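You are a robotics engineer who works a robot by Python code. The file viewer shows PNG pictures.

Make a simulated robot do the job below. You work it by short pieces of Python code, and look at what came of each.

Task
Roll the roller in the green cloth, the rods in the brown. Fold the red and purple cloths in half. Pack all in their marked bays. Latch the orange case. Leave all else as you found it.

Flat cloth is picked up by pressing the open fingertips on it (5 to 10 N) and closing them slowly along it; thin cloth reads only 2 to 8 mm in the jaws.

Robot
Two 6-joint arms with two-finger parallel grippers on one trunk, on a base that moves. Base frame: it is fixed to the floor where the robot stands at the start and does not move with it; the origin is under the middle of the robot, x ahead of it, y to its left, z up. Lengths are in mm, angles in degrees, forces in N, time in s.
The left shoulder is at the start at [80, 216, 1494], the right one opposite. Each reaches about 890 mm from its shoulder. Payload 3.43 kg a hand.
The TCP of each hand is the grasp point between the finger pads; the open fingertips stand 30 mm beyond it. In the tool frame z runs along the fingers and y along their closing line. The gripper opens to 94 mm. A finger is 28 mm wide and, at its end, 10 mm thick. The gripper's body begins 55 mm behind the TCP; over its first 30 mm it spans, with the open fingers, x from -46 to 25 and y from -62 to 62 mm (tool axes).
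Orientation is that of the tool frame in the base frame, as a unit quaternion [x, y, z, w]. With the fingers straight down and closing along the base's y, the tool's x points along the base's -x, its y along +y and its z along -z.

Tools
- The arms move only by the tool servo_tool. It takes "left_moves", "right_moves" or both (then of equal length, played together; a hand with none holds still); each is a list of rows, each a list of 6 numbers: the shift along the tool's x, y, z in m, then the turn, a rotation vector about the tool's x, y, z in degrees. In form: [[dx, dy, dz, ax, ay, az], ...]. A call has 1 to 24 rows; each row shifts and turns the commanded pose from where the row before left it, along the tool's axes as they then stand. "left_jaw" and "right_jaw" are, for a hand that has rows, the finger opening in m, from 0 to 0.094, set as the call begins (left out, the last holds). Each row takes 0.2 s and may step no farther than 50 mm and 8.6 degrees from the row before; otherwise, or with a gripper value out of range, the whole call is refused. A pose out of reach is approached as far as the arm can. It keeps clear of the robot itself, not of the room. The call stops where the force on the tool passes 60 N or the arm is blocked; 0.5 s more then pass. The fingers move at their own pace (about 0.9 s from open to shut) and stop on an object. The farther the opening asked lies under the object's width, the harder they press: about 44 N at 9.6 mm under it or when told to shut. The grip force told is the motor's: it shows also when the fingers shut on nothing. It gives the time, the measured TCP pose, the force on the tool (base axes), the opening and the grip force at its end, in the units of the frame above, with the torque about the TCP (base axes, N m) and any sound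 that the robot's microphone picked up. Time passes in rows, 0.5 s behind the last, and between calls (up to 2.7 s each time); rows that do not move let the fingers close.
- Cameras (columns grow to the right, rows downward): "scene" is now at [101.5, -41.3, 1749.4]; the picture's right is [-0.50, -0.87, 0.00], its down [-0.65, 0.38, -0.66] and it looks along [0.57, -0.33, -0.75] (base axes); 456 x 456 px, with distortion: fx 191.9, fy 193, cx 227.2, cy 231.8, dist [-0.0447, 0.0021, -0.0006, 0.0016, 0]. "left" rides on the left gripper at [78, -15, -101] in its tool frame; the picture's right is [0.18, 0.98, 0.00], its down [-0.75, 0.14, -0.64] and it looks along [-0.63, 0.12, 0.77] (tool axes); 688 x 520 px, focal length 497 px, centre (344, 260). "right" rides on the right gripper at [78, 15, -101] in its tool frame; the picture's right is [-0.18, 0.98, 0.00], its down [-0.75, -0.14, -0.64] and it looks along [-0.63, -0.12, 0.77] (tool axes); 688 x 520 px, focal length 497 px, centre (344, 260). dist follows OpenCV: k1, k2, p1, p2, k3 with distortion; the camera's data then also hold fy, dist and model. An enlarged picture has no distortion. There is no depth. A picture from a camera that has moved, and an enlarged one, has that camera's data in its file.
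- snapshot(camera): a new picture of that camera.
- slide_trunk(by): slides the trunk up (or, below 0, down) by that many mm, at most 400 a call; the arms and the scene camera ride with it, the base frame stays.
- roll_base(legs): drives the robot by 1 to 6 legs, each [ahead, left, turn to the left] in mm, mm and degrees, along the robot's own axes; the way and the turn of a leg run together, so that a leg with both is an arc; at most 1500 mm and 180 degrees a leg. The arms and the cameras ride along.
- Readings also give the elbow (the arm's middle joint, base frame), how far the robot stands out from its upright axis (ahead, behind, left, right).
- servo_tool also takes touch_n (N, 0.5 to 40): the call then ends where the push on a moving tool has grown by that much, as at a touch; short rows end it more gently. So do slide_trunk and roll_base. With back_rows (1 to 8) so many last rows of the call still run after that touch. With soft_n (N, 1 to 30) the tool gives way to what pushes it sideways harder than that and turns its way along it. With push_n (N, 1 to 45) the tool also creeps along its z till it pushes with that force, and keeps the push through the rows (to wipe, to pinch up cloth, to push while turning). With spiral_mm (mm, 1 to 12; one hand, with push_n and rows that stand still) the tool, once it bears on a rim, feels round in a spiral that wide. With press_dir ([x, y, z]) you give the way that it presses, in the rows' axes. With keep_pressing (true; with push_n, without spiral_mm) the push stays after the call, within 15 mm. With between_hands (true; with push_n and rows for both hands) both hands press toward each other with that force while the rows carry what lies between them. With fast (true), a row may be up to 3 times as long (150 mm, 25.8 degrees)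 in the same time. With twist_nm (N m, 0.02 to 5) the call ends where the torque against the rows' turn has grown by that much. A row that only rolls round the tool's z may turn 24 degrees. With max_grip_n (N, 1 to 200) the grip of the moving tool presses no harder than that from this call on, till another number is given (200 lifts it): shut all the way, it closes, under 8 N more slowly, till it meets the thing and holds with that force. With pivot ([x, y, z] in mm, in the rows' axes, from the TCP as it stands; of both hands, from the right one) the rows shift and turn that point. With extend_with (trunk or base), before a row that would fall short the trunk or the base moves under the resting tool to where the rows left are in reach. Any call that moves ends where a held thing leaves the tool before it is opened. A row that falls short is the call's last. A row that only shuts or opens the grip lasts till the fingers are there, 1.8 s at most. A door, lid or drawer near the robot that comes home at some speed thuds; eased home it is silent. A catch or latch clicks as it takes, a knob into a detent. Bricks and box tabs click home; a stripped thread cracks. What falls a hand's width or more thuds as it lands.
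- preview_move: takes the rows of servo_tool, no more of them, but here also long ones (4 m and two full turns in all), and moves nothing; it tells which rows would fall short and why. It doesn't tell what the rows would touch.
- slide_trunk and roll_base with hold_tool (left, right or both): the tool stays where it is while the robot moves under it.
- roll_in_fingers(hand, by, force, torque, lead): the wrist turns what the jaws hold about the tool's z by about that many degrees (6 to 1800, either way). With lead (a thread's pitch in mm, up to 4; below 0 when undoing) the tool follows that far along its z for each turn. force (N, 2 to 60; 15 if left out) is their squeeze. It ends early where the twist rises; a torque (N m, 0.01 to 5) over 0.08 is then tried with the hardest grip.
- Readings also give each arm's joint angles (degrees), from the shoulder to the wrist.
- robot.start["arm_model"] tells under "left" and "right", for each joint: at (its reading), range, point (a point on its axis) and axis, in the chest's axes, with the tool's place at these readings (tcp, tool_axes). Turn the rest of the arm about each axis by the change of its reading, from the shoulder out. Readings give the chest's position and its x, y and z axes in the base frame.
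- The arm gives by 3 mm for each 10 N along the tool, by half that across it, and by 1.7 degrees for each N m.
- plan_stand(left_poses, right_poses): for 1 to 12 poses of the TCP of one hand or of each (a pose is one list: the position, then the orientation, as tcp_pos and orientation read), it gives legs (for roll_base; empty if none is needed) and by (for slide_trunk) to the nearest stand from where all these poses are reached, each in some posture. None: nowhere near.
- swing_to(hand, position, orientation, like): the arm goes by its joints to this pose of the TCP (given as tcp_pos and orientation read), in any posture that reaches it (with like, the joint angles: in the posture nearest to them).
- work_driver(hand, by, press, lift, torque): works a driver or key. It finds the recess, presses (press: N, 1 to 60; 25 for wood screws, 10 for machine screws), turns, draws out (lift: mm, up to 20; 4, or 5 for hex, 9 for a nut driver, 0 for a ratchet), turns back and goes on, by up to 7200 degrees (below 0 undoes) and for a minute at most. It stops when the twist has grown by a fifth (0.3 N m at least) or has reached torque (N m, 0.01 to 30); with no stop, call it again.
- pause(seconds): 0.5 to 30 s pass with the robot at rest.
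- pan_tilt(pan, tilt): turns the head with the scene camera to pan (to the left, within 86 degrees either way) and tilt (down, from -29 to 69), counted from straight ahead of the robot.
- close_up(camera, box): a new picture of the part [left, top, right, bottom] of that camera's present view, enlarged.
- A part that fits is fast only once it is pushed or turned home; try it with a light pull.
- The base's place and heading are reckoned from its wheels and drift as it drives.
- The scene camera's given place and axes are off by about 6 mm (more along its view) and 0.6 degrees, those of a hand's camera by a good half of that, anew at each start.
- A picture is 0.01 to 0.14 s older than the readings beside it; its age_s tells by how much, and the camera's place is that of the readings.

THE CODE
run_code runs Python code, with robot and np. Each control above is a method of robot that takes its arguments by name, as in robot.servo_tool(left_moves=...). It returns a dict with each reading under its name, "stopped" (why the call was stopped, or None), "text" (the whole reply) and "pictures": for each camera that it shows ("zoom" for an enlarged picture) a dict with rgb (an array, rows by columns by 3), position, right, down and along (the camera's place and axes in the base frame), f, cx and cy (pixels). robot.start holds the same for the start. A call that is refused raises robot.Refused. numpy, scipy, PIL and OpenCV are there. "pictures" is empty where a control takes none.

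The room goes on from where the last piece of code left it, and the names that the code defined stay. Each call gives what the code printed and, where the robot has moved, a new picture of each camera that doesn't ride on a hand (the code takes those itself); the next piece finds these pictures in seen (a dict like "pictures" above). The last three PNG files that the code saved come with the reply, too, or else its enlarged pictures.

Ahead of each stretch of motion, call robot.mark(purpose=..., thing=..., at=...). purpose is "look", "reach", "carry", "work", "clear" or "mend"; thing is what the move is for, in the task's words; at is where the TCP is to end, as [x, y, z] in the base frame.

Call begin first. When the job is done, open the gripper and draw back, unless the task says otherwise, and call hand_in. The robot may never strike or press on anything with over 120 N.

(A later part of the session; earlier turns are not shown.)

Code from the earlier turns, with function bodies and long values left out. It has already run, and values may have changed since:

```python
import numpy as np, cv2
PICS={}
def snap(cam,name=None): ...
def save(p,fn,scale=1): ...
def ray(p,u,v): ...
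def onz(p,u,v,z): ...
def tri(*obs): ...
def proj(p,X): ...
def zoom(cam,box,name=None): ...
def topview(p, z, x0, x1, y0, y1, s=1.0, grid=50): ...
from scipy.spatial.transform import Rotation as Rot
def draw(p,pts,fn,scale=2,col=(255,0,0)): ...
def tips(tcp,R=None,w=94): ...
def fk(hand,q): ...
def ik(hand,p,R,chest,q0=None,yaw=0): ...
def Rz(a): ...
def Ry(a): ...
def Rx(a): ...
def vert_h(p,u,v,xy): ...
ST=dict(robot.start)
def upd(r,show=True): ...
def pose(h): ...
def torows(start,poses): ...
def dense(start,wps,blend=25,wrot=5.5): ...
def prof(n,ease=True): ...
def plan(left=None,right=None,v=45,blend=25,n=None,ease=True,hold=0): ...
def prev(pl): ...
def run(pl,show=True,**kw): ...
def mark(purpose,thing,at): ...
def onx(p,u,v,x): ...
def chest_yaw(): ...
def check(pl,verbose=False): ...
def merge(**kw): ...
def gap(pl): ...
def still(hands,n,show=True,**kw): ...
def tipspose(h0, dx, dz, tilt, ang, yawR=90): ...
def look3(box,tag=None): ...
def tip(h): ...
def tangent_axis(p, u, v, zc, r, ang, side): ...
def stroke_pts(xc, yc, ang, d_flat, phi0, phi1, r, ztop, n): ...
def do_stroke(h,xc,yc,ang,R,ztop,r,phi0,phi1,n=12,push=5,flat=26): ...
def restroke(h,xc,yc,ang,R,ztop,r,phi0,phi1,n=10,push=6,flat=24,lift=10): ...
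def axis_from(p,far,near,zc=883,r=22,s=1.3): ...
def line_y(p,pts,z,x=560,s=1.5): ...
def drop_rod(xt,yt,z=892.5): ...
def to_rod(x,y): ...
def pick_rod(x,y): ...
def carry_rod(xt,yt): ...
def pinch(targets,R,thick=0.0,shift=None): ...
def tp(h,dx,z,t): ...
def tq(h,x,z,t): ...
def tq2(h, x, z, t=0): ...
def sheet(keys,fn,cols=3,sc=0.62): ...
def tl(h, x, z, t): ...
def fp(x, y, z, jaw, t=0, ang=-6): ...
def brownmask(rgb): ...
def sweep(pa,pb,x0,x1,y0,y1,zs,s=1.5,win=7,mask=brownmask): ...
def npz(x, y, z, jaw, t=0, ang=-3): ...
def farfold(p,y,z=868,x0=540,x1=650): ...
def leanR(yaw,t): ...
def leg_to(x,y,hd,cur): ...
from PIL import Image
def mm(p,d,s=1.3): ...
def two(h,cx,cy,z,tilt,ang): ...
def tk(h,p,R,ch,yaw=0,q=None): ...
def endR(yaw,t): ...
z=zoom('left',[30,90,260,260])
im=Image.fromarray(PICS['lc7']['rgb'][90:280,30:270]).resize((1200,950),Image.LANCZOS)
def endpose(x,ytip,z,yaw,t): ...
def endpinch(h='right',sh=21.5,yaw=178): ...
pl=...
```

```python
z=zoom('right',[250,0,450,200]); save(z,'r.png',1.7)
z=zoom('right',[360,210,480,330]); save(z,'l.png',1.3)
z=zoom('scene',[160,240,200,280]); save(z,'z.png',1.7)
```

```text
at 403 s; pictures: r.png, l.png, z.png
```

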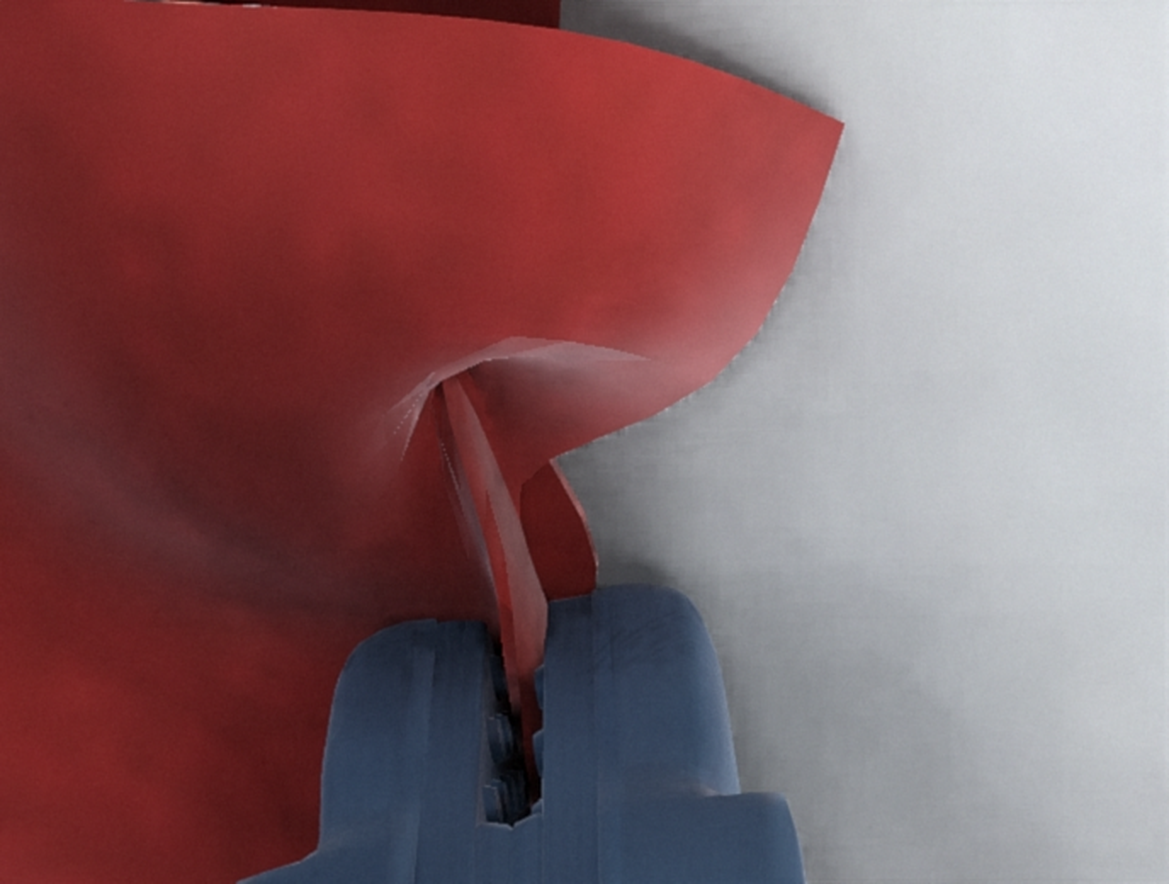

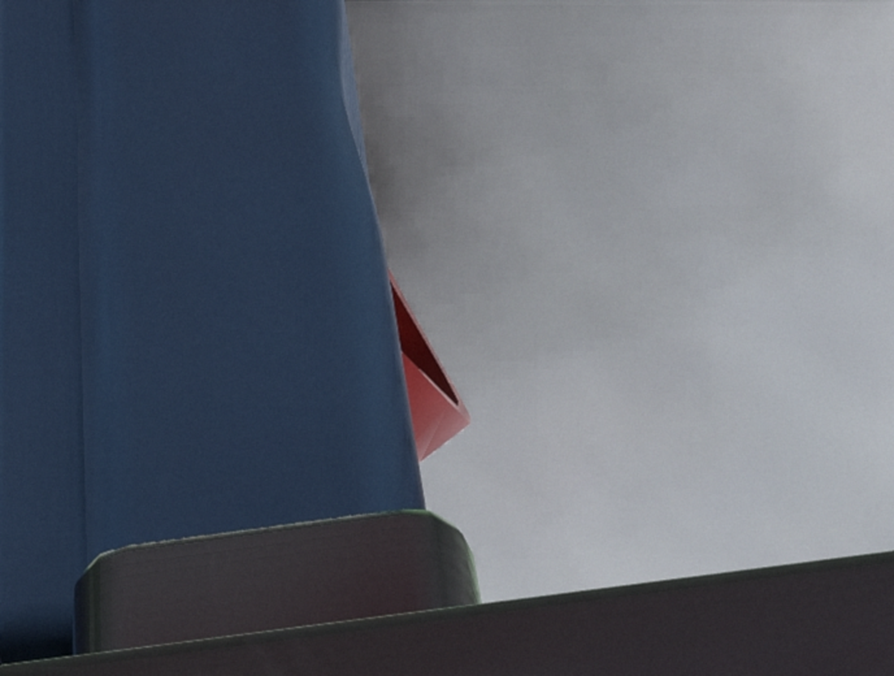

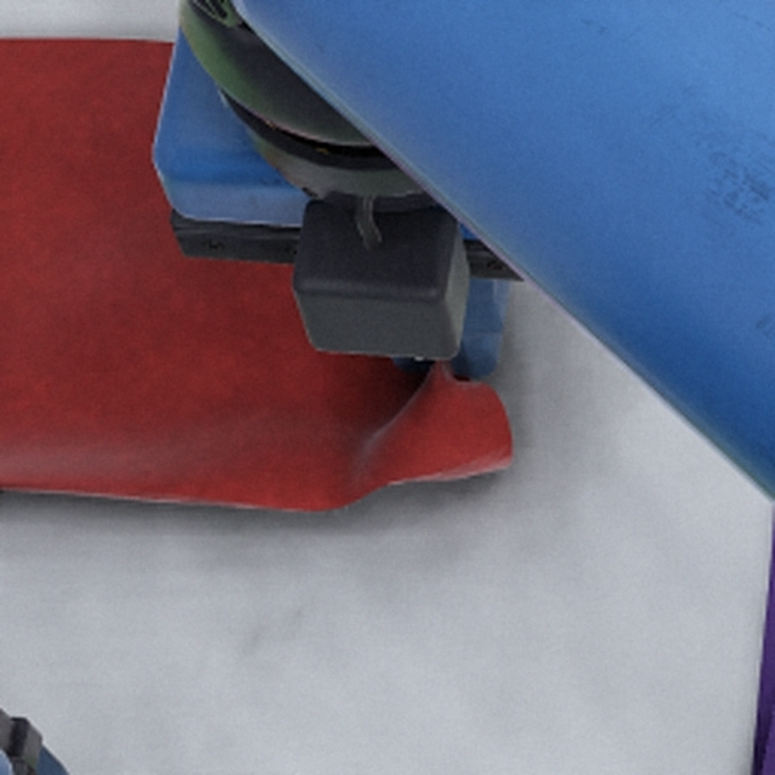

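```python
mark('mend','red cloth',[742,398,893])
t0=tip('right'); print(t0, Rot.from_matrix(pose('right')[1]@endR(178,0).T).as_rotvec(degrees=True))
ps=[endpose(t0[0],t0[1]-13*k,t0[2]+dz,178,t) for k,t,dz in ((0.3,6,0.3),(0.7,5,0.8),(1,4,1.0),(1,4,1.0))]
r=run({'right':ps},right_jaw=0.044,push_n=6)
look3([160,240,200,280],'c10')
```

```text
[742.6 414.8 862.5] [ 6.4 -0.3 -0.1]
t 403.8 stopped None
  left [556.7, 488.1, 901.1] F [1.0, 0.2, 0.4] w 90.4 g 0.1 q [19.2, -25.7, 0.0, 122.2, 0.0, -96.5, 67.0]
  right [742.5, 399.7, 892.9] F [0.2, 3.1, 5.3] w 43.7 g 0.1 q [-46.7, 32.7, 0.0, 51.8, 2.8, -81.6, -131.9]
  > right joints allow a turn about the tool's z of: [300.0, -40.0]
  base [288.1, 207.0, 0.2] chest [292.2, 208.0, 1449.5]
at 404 s; pictures: scene, r.png, l.png, z.png
```

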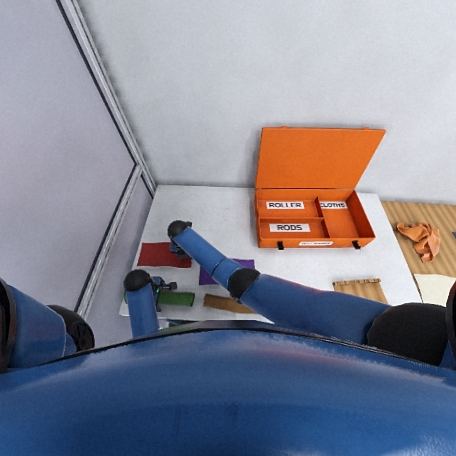

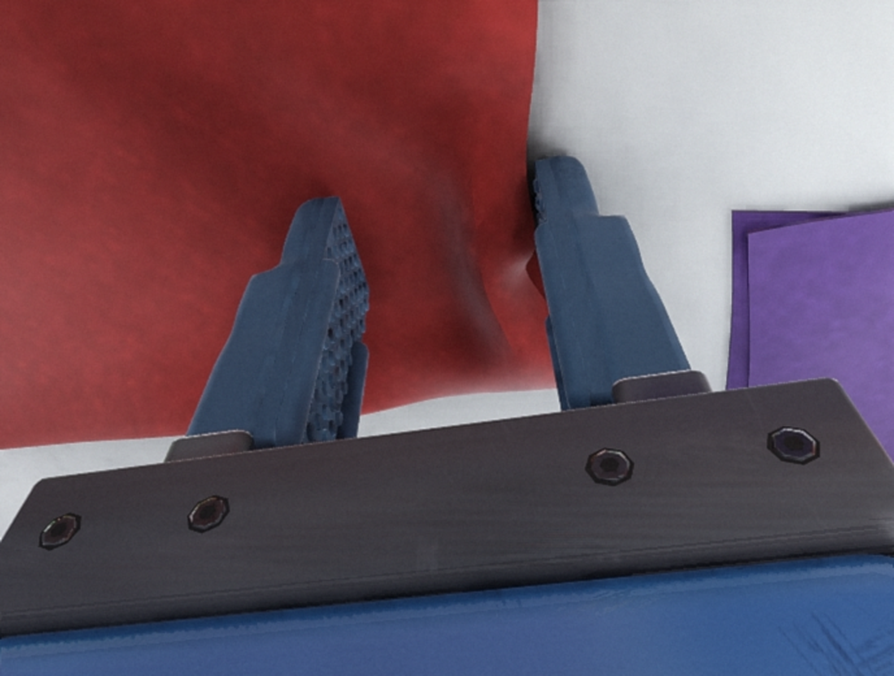

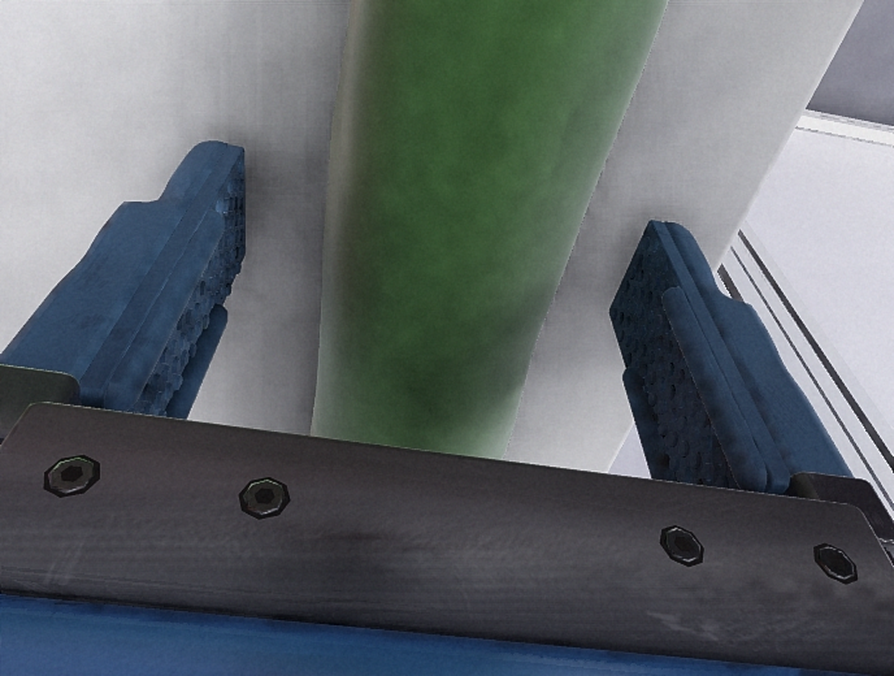

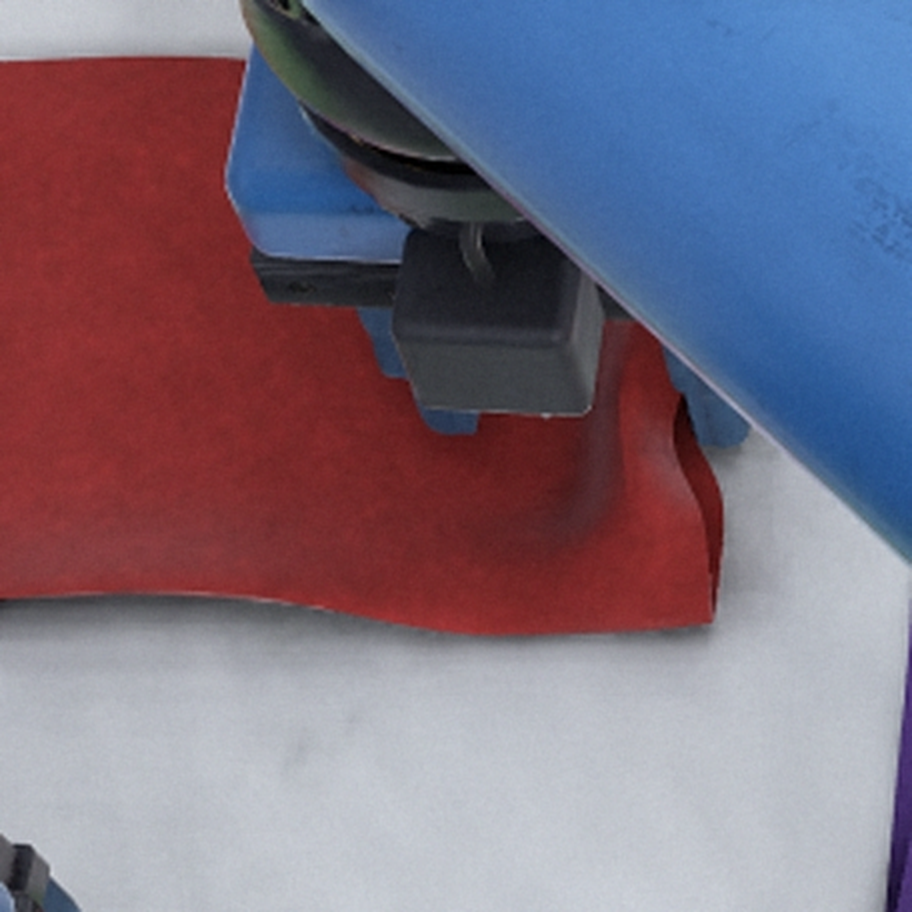

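```python
z=zoom('right',[350,80,510,240]); save(z,'r.png',1.5)
z=zoom('scene',[180,252,198,270]); save(z,'z.png',1.7)
print(tip('right'), Rot.from_matrix(pose('right')[1]@endR(178,0).T).as_rotvec(degrees=True), ST['right_torque'])
```

```text
[742.5 401.8 863. ] [ 4.  -0.1  0.4] [-0.29, 0.27, 0.09]
at 404 s; pictures: r.png, z.png
```

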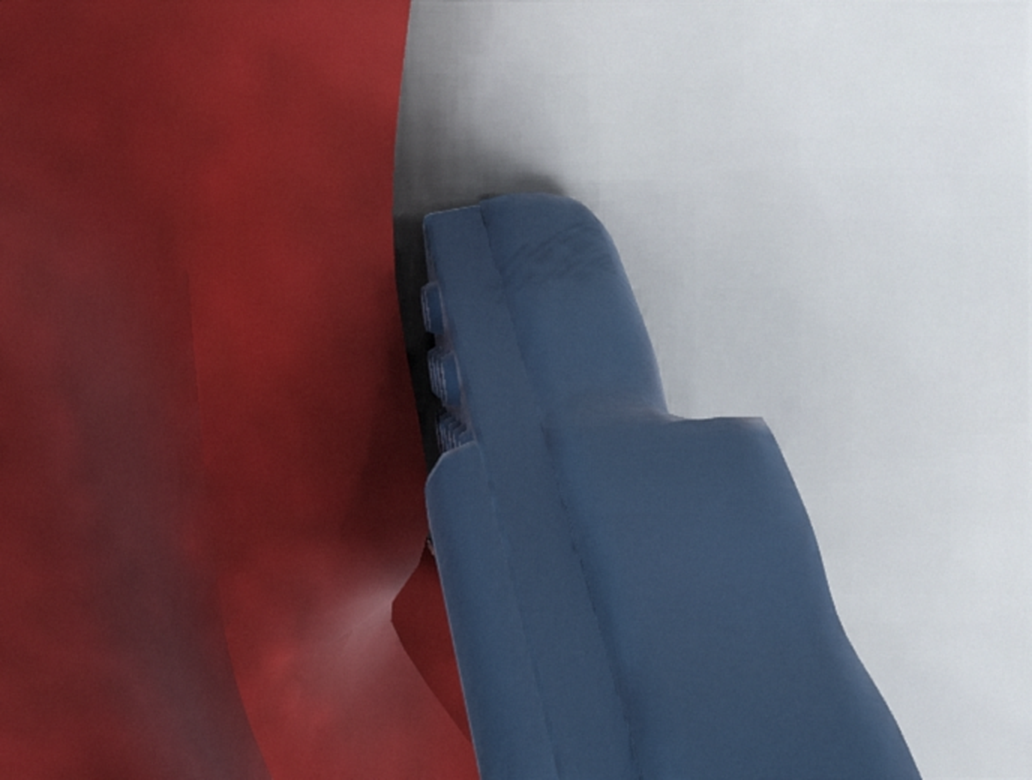

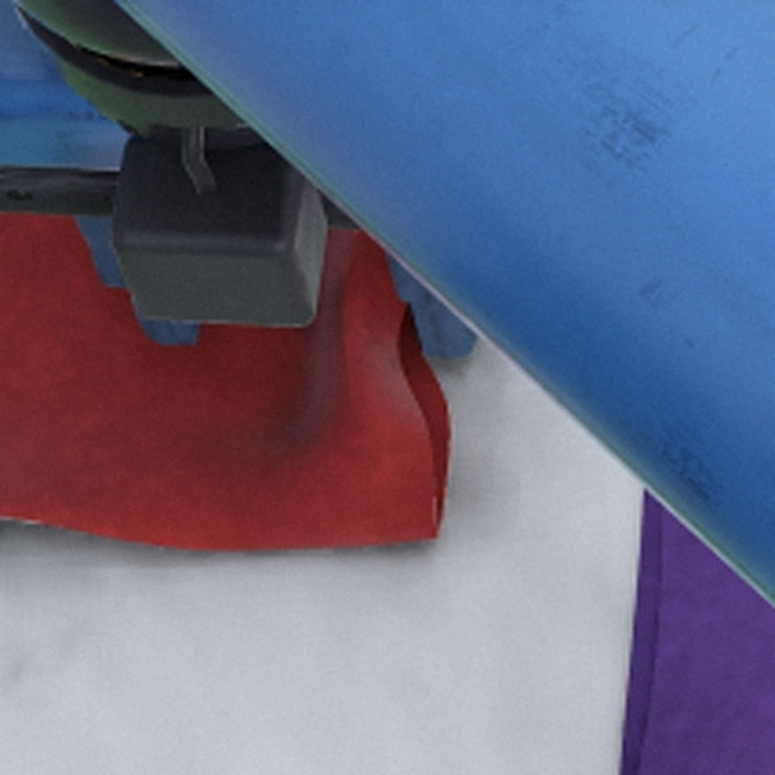

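```python
t0=tip('right')
r=run({'right':[endpose(t0[0],t0[1],t0[2]-0.8,178,3.0)]*3},push_n=11,show=False)
print(tip('right'), Rot.from_matrix(pose('right')[1]@endR(178,0).T).as_rotvec(degrees=True), ST['right_force'],ST['right_torque'])
t0=tip('right')
r=run({'right':[endpose(t0[0],t0[1]+7*k,t0[2],178,3.0+0.5*k) for k in (0.5,1)]},push_n=11,right_jaw=0.030,show=False)
print(tip('right'), Rot.from_matrix(pose('right')[1]@endR(178,0).T).as_rotvec(degrees=True), ST['right_force'],ST['right_torque'],ST['right_grip_width'])
z=zoom('right',[230,30,490,290]); save(z,'r.png',1.5)
z=zoom('scene',[170,246,200,276]); save(z,'z.png',1.7)
```

```text
[742.7 401.8 862.3] [ 2.6 -0.  -0.2] [1.3, 2.1, 11.6] [-0.43, 0.39, 0.14]
[742.6 408.3 862.4] [ 3.4 -0.2 -0.1] [-0.2, -1.6, 10.1] [-0.26, 0.22, 0.1] 29.8
at 406 s; pictures: scene, r.png, z.png
```

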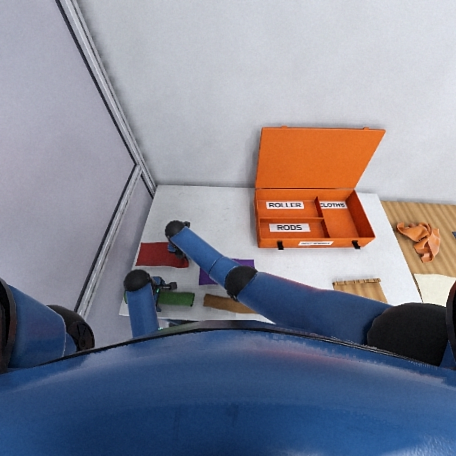

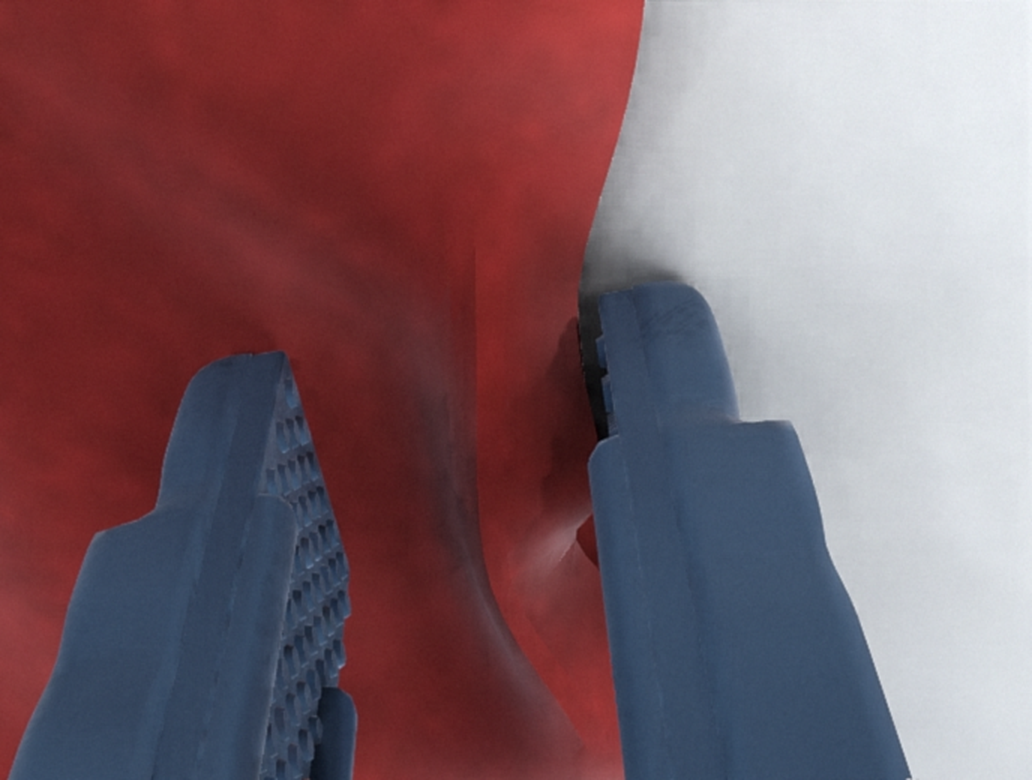

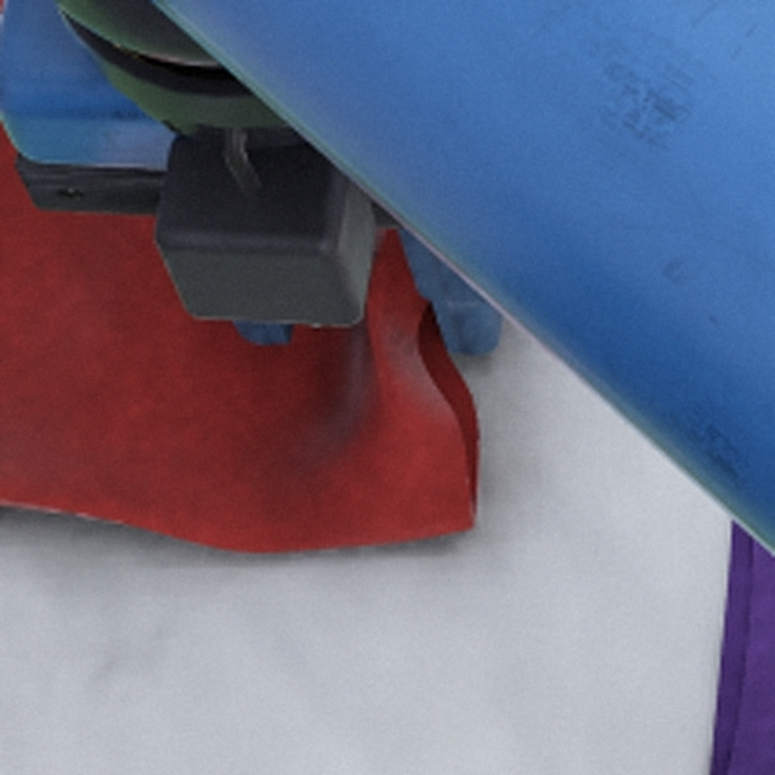

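```python
z=zoom('scene',[130,200,310,380],'zc11'); rr=snap('right','rc11'); save(rr,'r.png',1.3)
ims=[topview(p,862,650,850,340,670,2.4) for p in (PICS['zc8'],PICS['zc9'],z)]
Image.fromarray(np.vstack(ims)).save('t.png')
ims=[topview(p,863,660,800,350,520,3.2,grid=25) for p in (PICS['rc10'],rr)]
Image.fromarray(np.hstack(ims)).save('t2.png')
```

```text
at 406 s; pictures: r.png, t.png, t2.png
```

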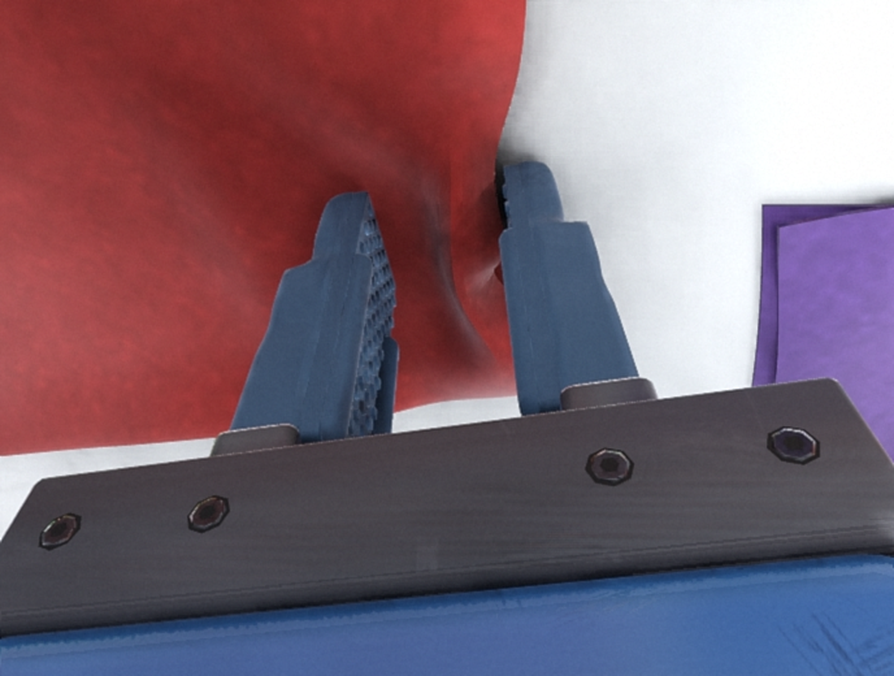

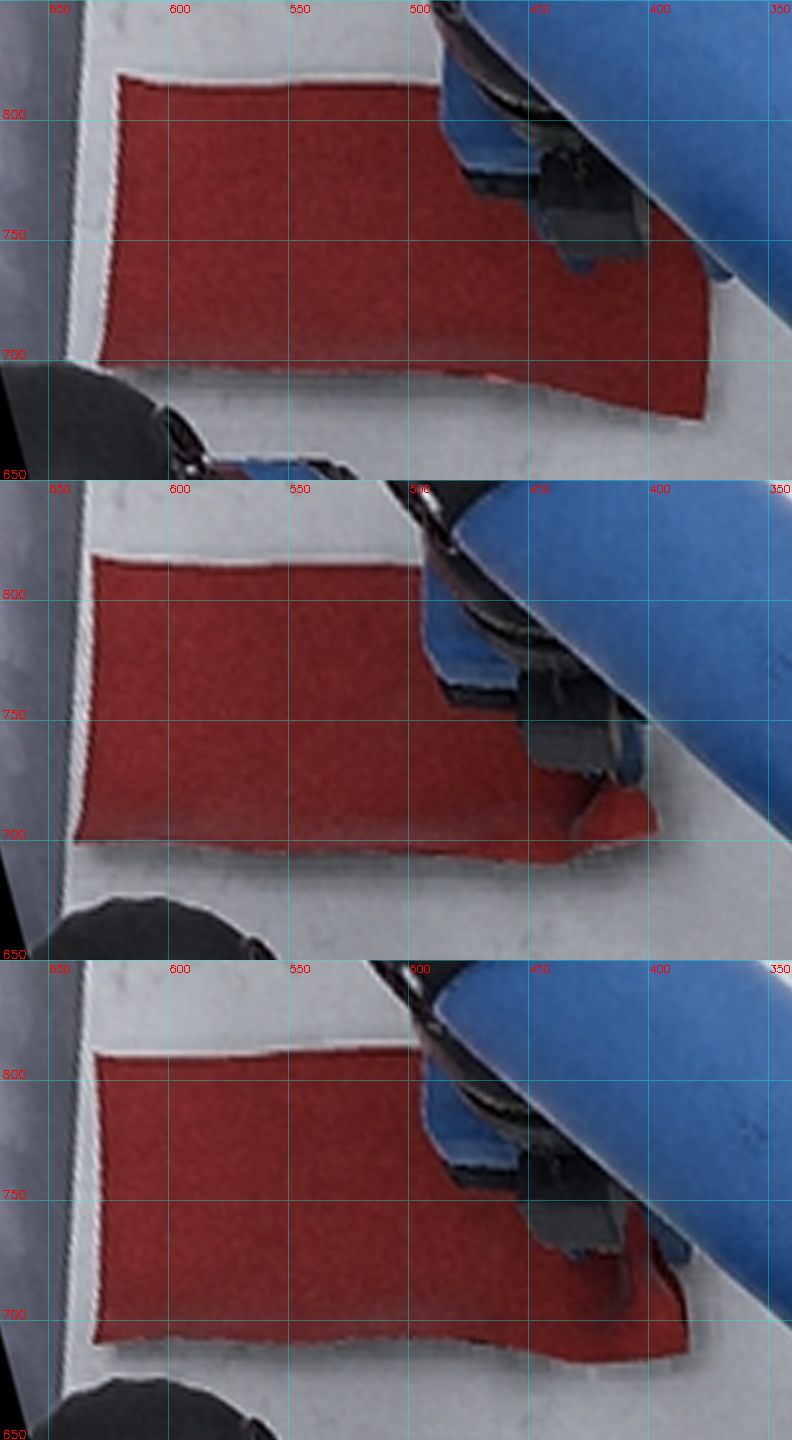

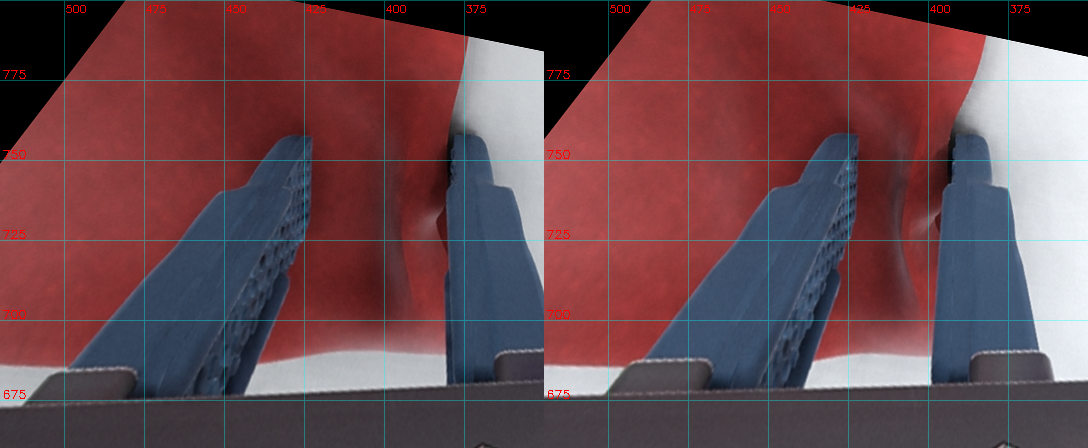

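```python
t0=tip('right')
r=run({'right':[endpose(t0[0],t0[1]+6.5*k,t0[2],178,3.4+0.3*k) for k in (0.5,1)]},push_n=11,right_jaw=0.017,show=False)
print(tip('right'), Rot.from_matrix(pose('right')[1]@endR(178,0).T).as_rotvec(degrees=True), ST['right_force'],ST['right_torque'],ST['right_grip_width'])
z=zoom('right',[230,30,490,290]); save(z,'l.png',1.5)
t0=tip('right')
r=run({'right':[endpose(t0[0],t0[1]+5*k,t0[2],178,3.7) for k in (0.5,1,1,1)]},push_n=9,right_jaw=0.0,show=False)
print(tip('right'), ST['right_force'],ST['right_torque'],ST['right_grip_width'],ST['right_grip_force'])
z=zoom('right',[230,30,490,290]); save(z,'r.png',1.5)
z=zoom('scene',[165,241,205,281]); save(z,'z.png',1.7)
```

```text
[742.4 414.9 862. ] [ 3.8  0.  -0.1] [-0.3, -1.3, 9.1] [-0.21, 0.0, 0.1] 17.5
[742.9 419.7 862.1] [0.3, -0.6, 9.4] [-0.12, -0.11, 0.0] 8.9 27.3
at 408 s; pictures: scene, l.png, r.png, z.png
```

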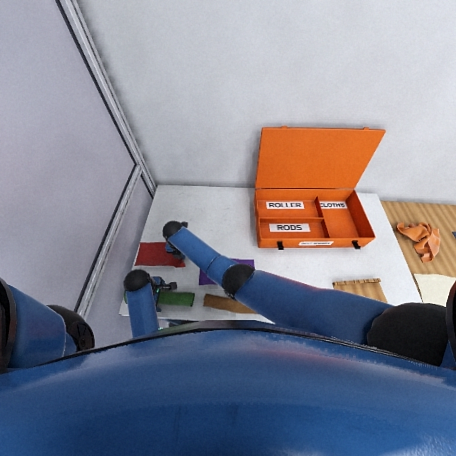

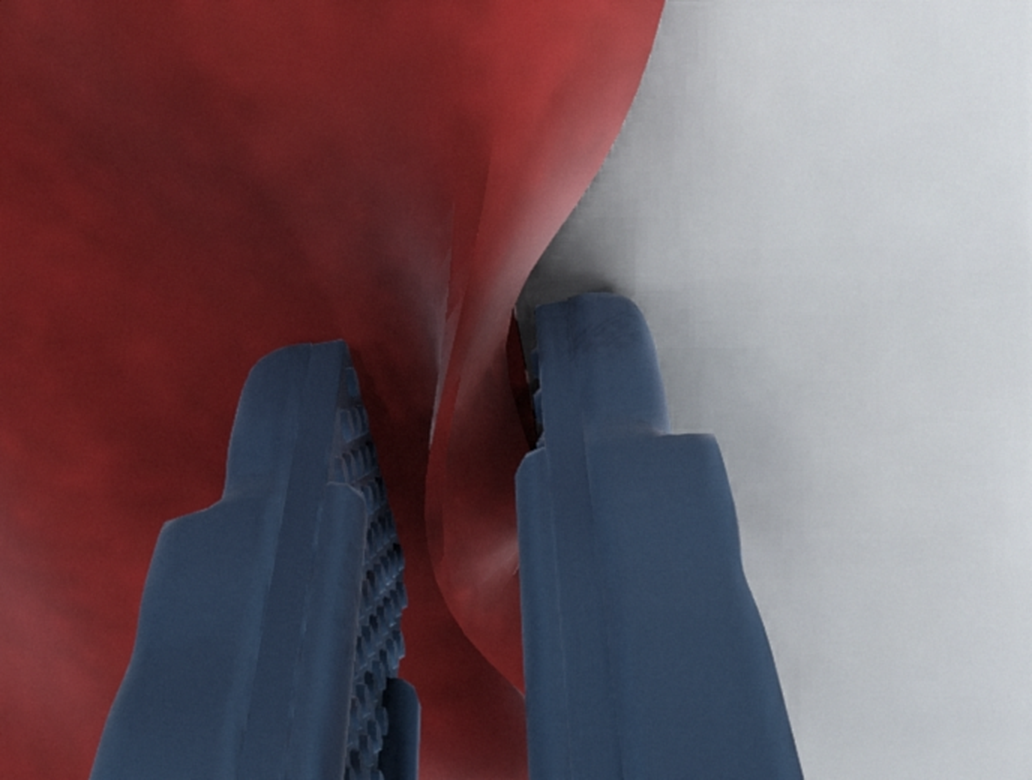

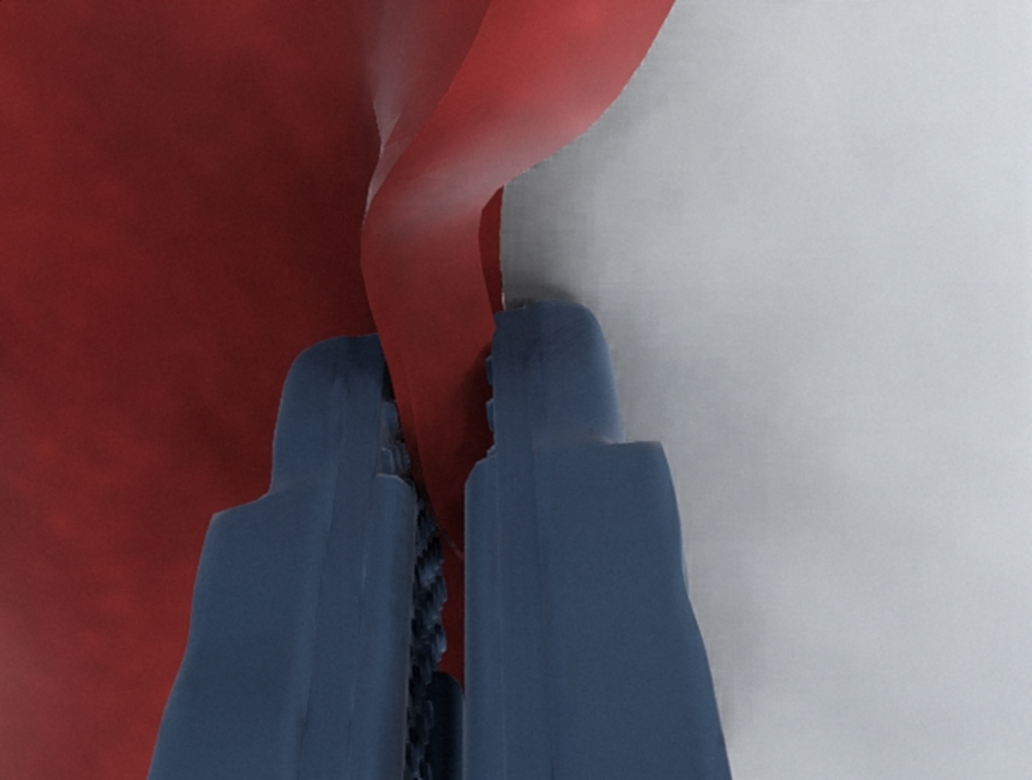

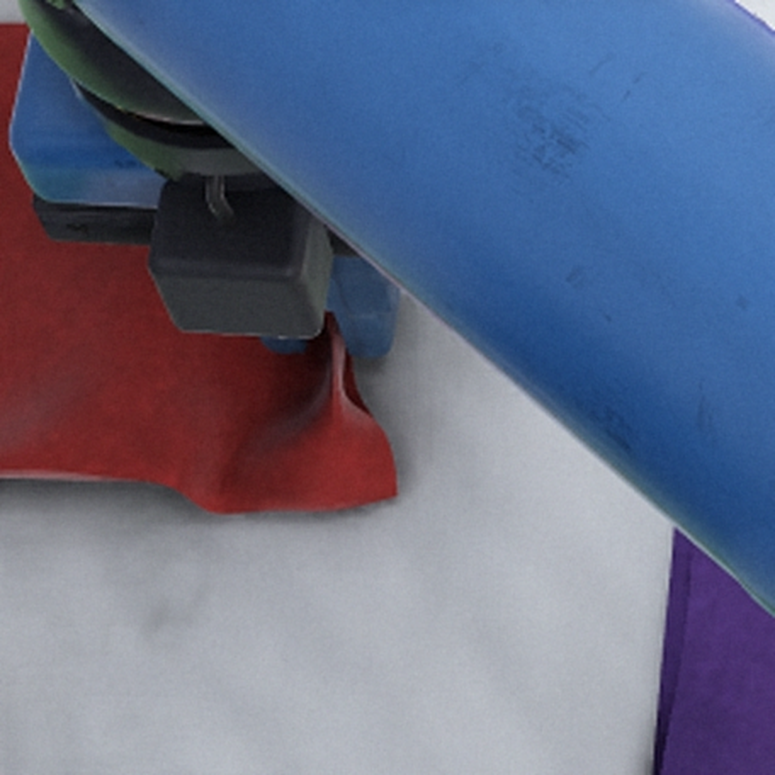

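```python
mark('reach','green cloth with roller',[556.7,488,901])
r=still(['left'],1,left_jaw=0.0,max_grip_n=20)
mark('carry','red cloth',[742,425,925])
t0=tip('right')
r=run(plan(right=[endpose(t0[0],t0[1]+4,t0[2]+36,178,2)],n=4))
look3([155,231,215,291],'c12')
```

```text
t 411.1 stopped None
  left [556.3, 487.4, 901.4] F [1.4, -0.2, 0.5] w 43.8 g 16.6 q [19.2, -25.8, 0.0, 122.3, 0.1, -96.5, 67.0]
  right [742.7, 417.8, 892.0] F [0.1, -1.3, 10.1] w 8.9 g 26.9 q [-48.1, 36.2, 0.0, 45.4, 2.3, -78.5, -130.2]
  > left joints allow a turn about the tool's z of: [240.0, -100.0]
  base [288.1, 207.0, 0.2] chest [292.0, 207.3, 1449.5]
t 413.1 stopped None
  left [556.5, 487.6, 901.3] F [0.5, -0.9, 1.5] w 43.8 g 17.5 q [19.2, -25.8, 0.0, 122.3, 0.1, -96.6, 67.0]
  right [743.2, 422.5, 923.6] F [0.6, 1.5, 0.9] w 2.6 g 23.7 q [-48.7, 36.9, 0.0, 50.2, 1.4, -85.7, -129.3]
  > right joints allow a turn about the tool's z of: [300.0, -40.0]
  base [288.1, 207.0, 0.2] chest [292.9, 207.9, 1449.5]
at 413 s; pictures: scene, r.png, l.png, z.png
```

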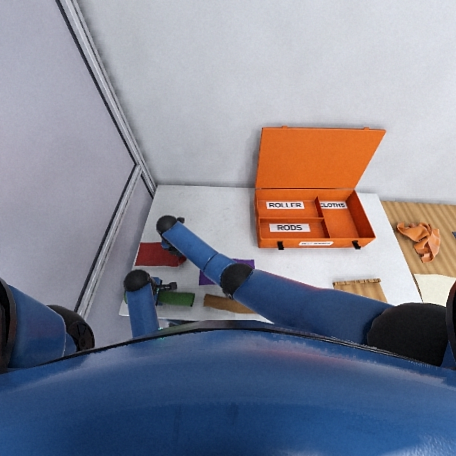

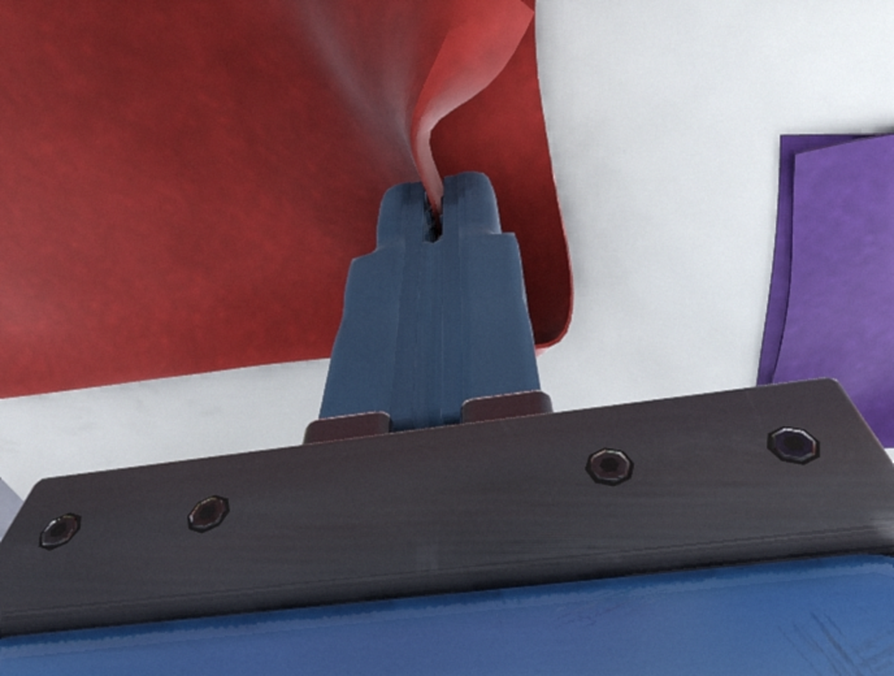

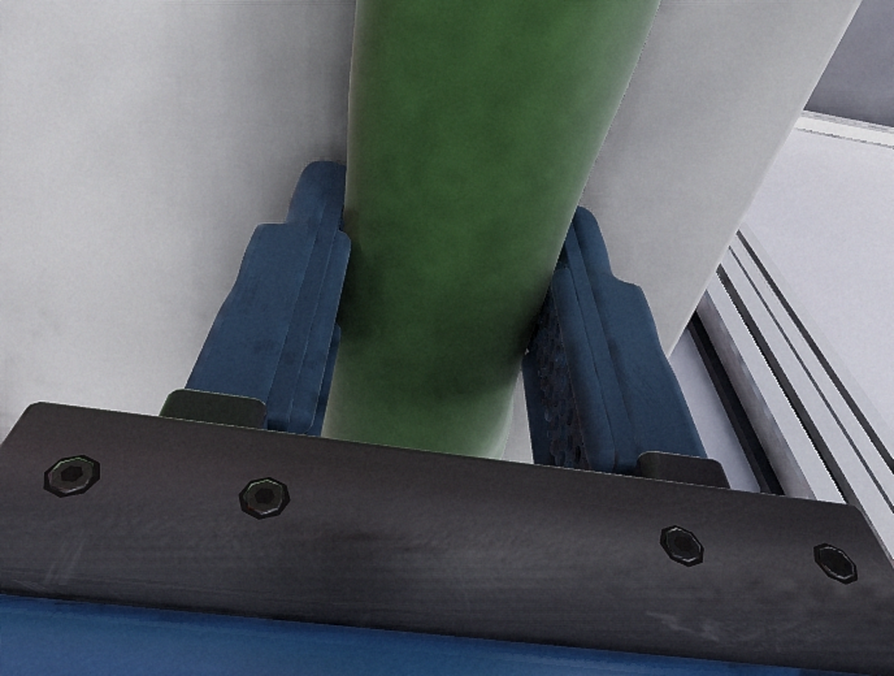

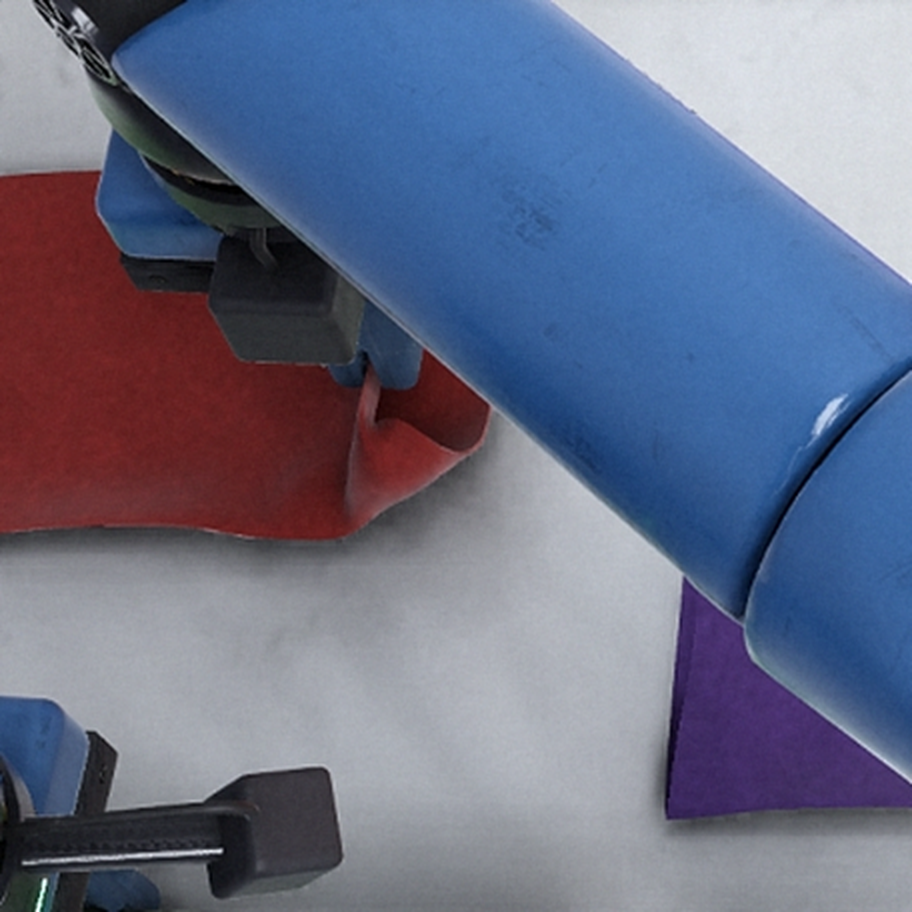

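```python
print(mm(PICS['rc12'],{'h1':(535,0,861),'h2':(548,140,861),'h3':(570,260,861)}))
mark('mend','red cloth',[742,420,905])
r=run(plan(right=[endpose(742.5,413,873,178,2)],n=3),show=False)
r=run({'right':[endpose(742.5,413+7*k,873+8*k,178,2) for k in (0,0.4,0.8,1)]},right_jaw=0.080)
look3([155,231,215,291],'c13')
```

```text
{'h1': [780.9, 394.3, 861.0], 'h2': [747.1, 395.4, 861.0], 'h3': [708.5, 393.4, 861.0]}
t 415.4 stopped None
  left [556.5, 487.5, 901.3] F [0.7, -0.8, 1.2] w 43.8 g 17.0 q [19.2, -25.8, 0.0, 122.3, 0.1, -96.6, 67.0]
  right [742.7, 419.4, 911.5] F [0.5, 0.8, -0.6] w 80.3 g 0.1 q [-48.6, 36.5, 0.0, 48.7, 1.1, -83.4, -129.4]
  > right joints allow a turn about the tool's z of: [300.0, -40.0]
  base [288.1, 207.0, 0.2] chest [292.9, 207.9, 1449.5]
at 415 s; pictures: scene, r.png, l.png, z.png
```

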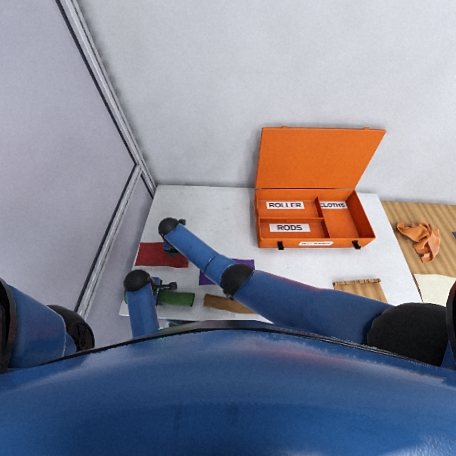

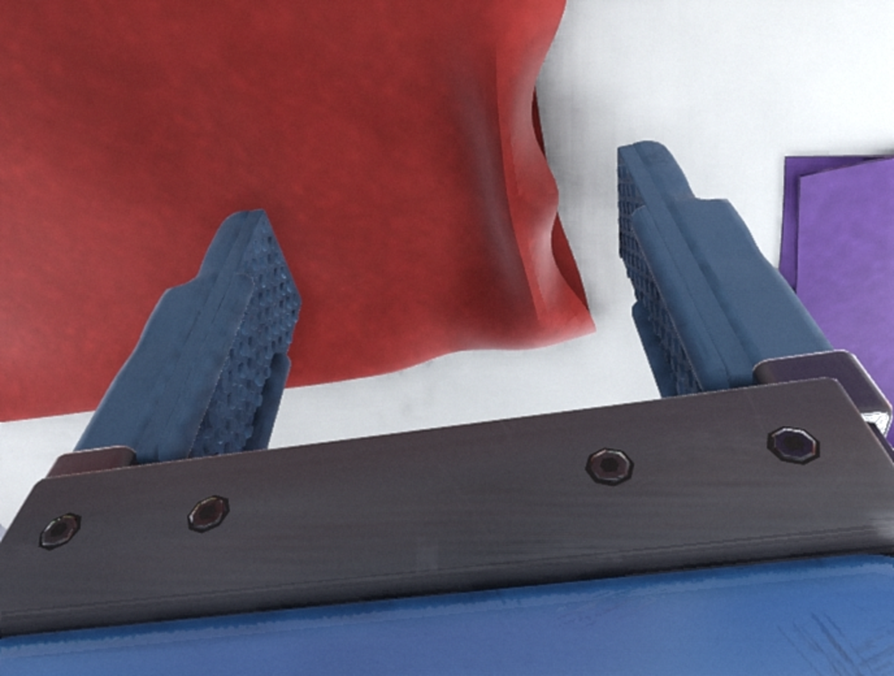

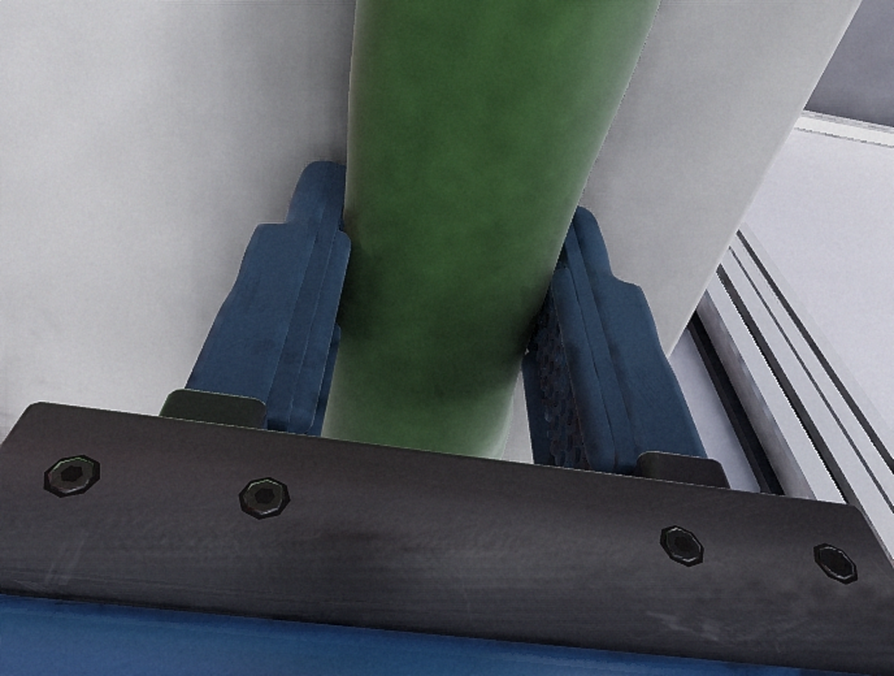

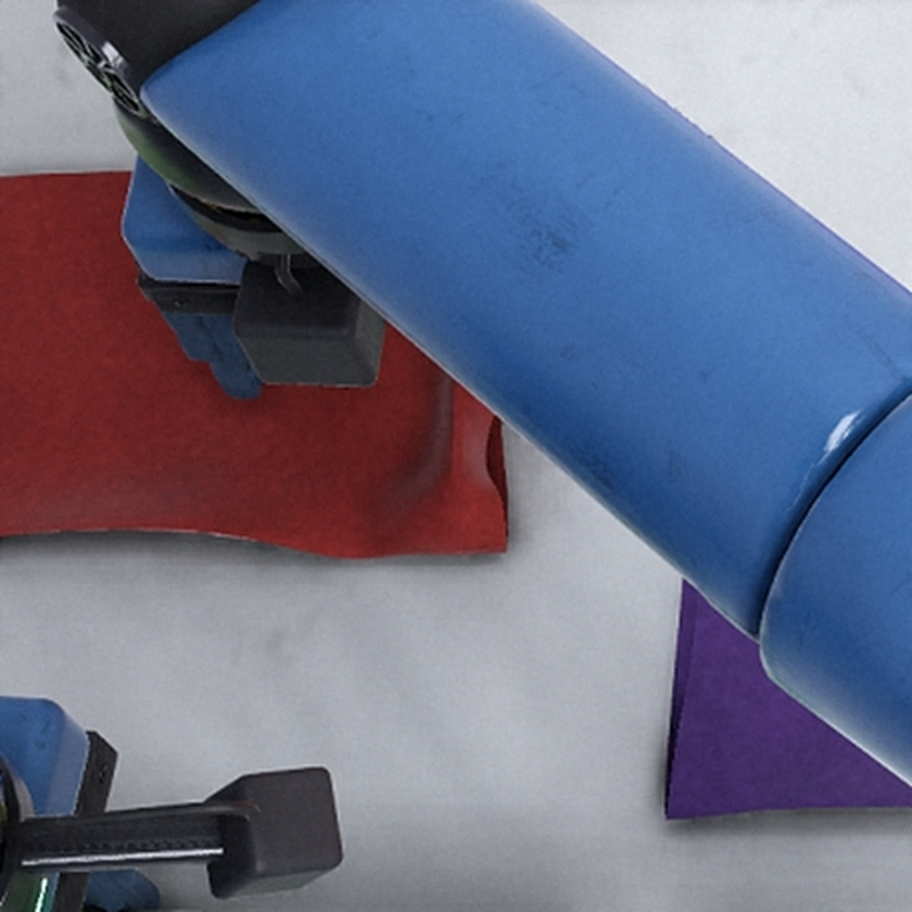

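```python
print(mm(PICS['rc13'],{'h0':(565,0,862),'h1':(534,90,862),'h2':(556,200,862),'h3':(595,327,862)}))
mark('reach','red cloth',[742,466,892])
r=run(plan(right=[endpose(742.5,429,861.3,178,1.7)],n=2),show=False)
r=still(['right'],3,push_n=10,show=False)
print(tip('right'), Rot.from_matrix(pose('right')[1]@endR(178,0).T).as_rotvec(degrees=True), ST['right_force'],ST['right_torque'])
t0=tip('right')
r=run({'right':[endpose(t0[0]+0.6*k,t0[1]+17.5*k,t0[2],178,1.8+0.7*k) for k in (0.5,1)]},push_n=10,right_jaw=0.045,show=False)
print(tip('right'), Rot.from_matrix(pose('right')[1]@endR(178,0).T).as_rotvec(degrees=True), ST['right_force'],ST['right_torque'],ST['right_grip_width'])
look3([155,231,215,291],'c14')
```

```text
{'h0': [782.6, 385.4, 862.0], 'h1': [765.4, 394.3, 862.0], 'h2': [736.5, 392.5, 862.0], 'h3': [692.5, 386.0, 862.0]}
[742.8 429.5 861.2] [ 1.3 -0.1  0.1] [-1.0, -0.5, 10.7] [-0.45, -0.06, 0.2]
[743.4 444.  861.3] [ 2.1 -0.2  0.1] [0.6, -4.7, 8.8] [-0.38, 0.09, 0.0] 45.7
at 419 s; pictures: scene, r.png, l.png, z.png
```

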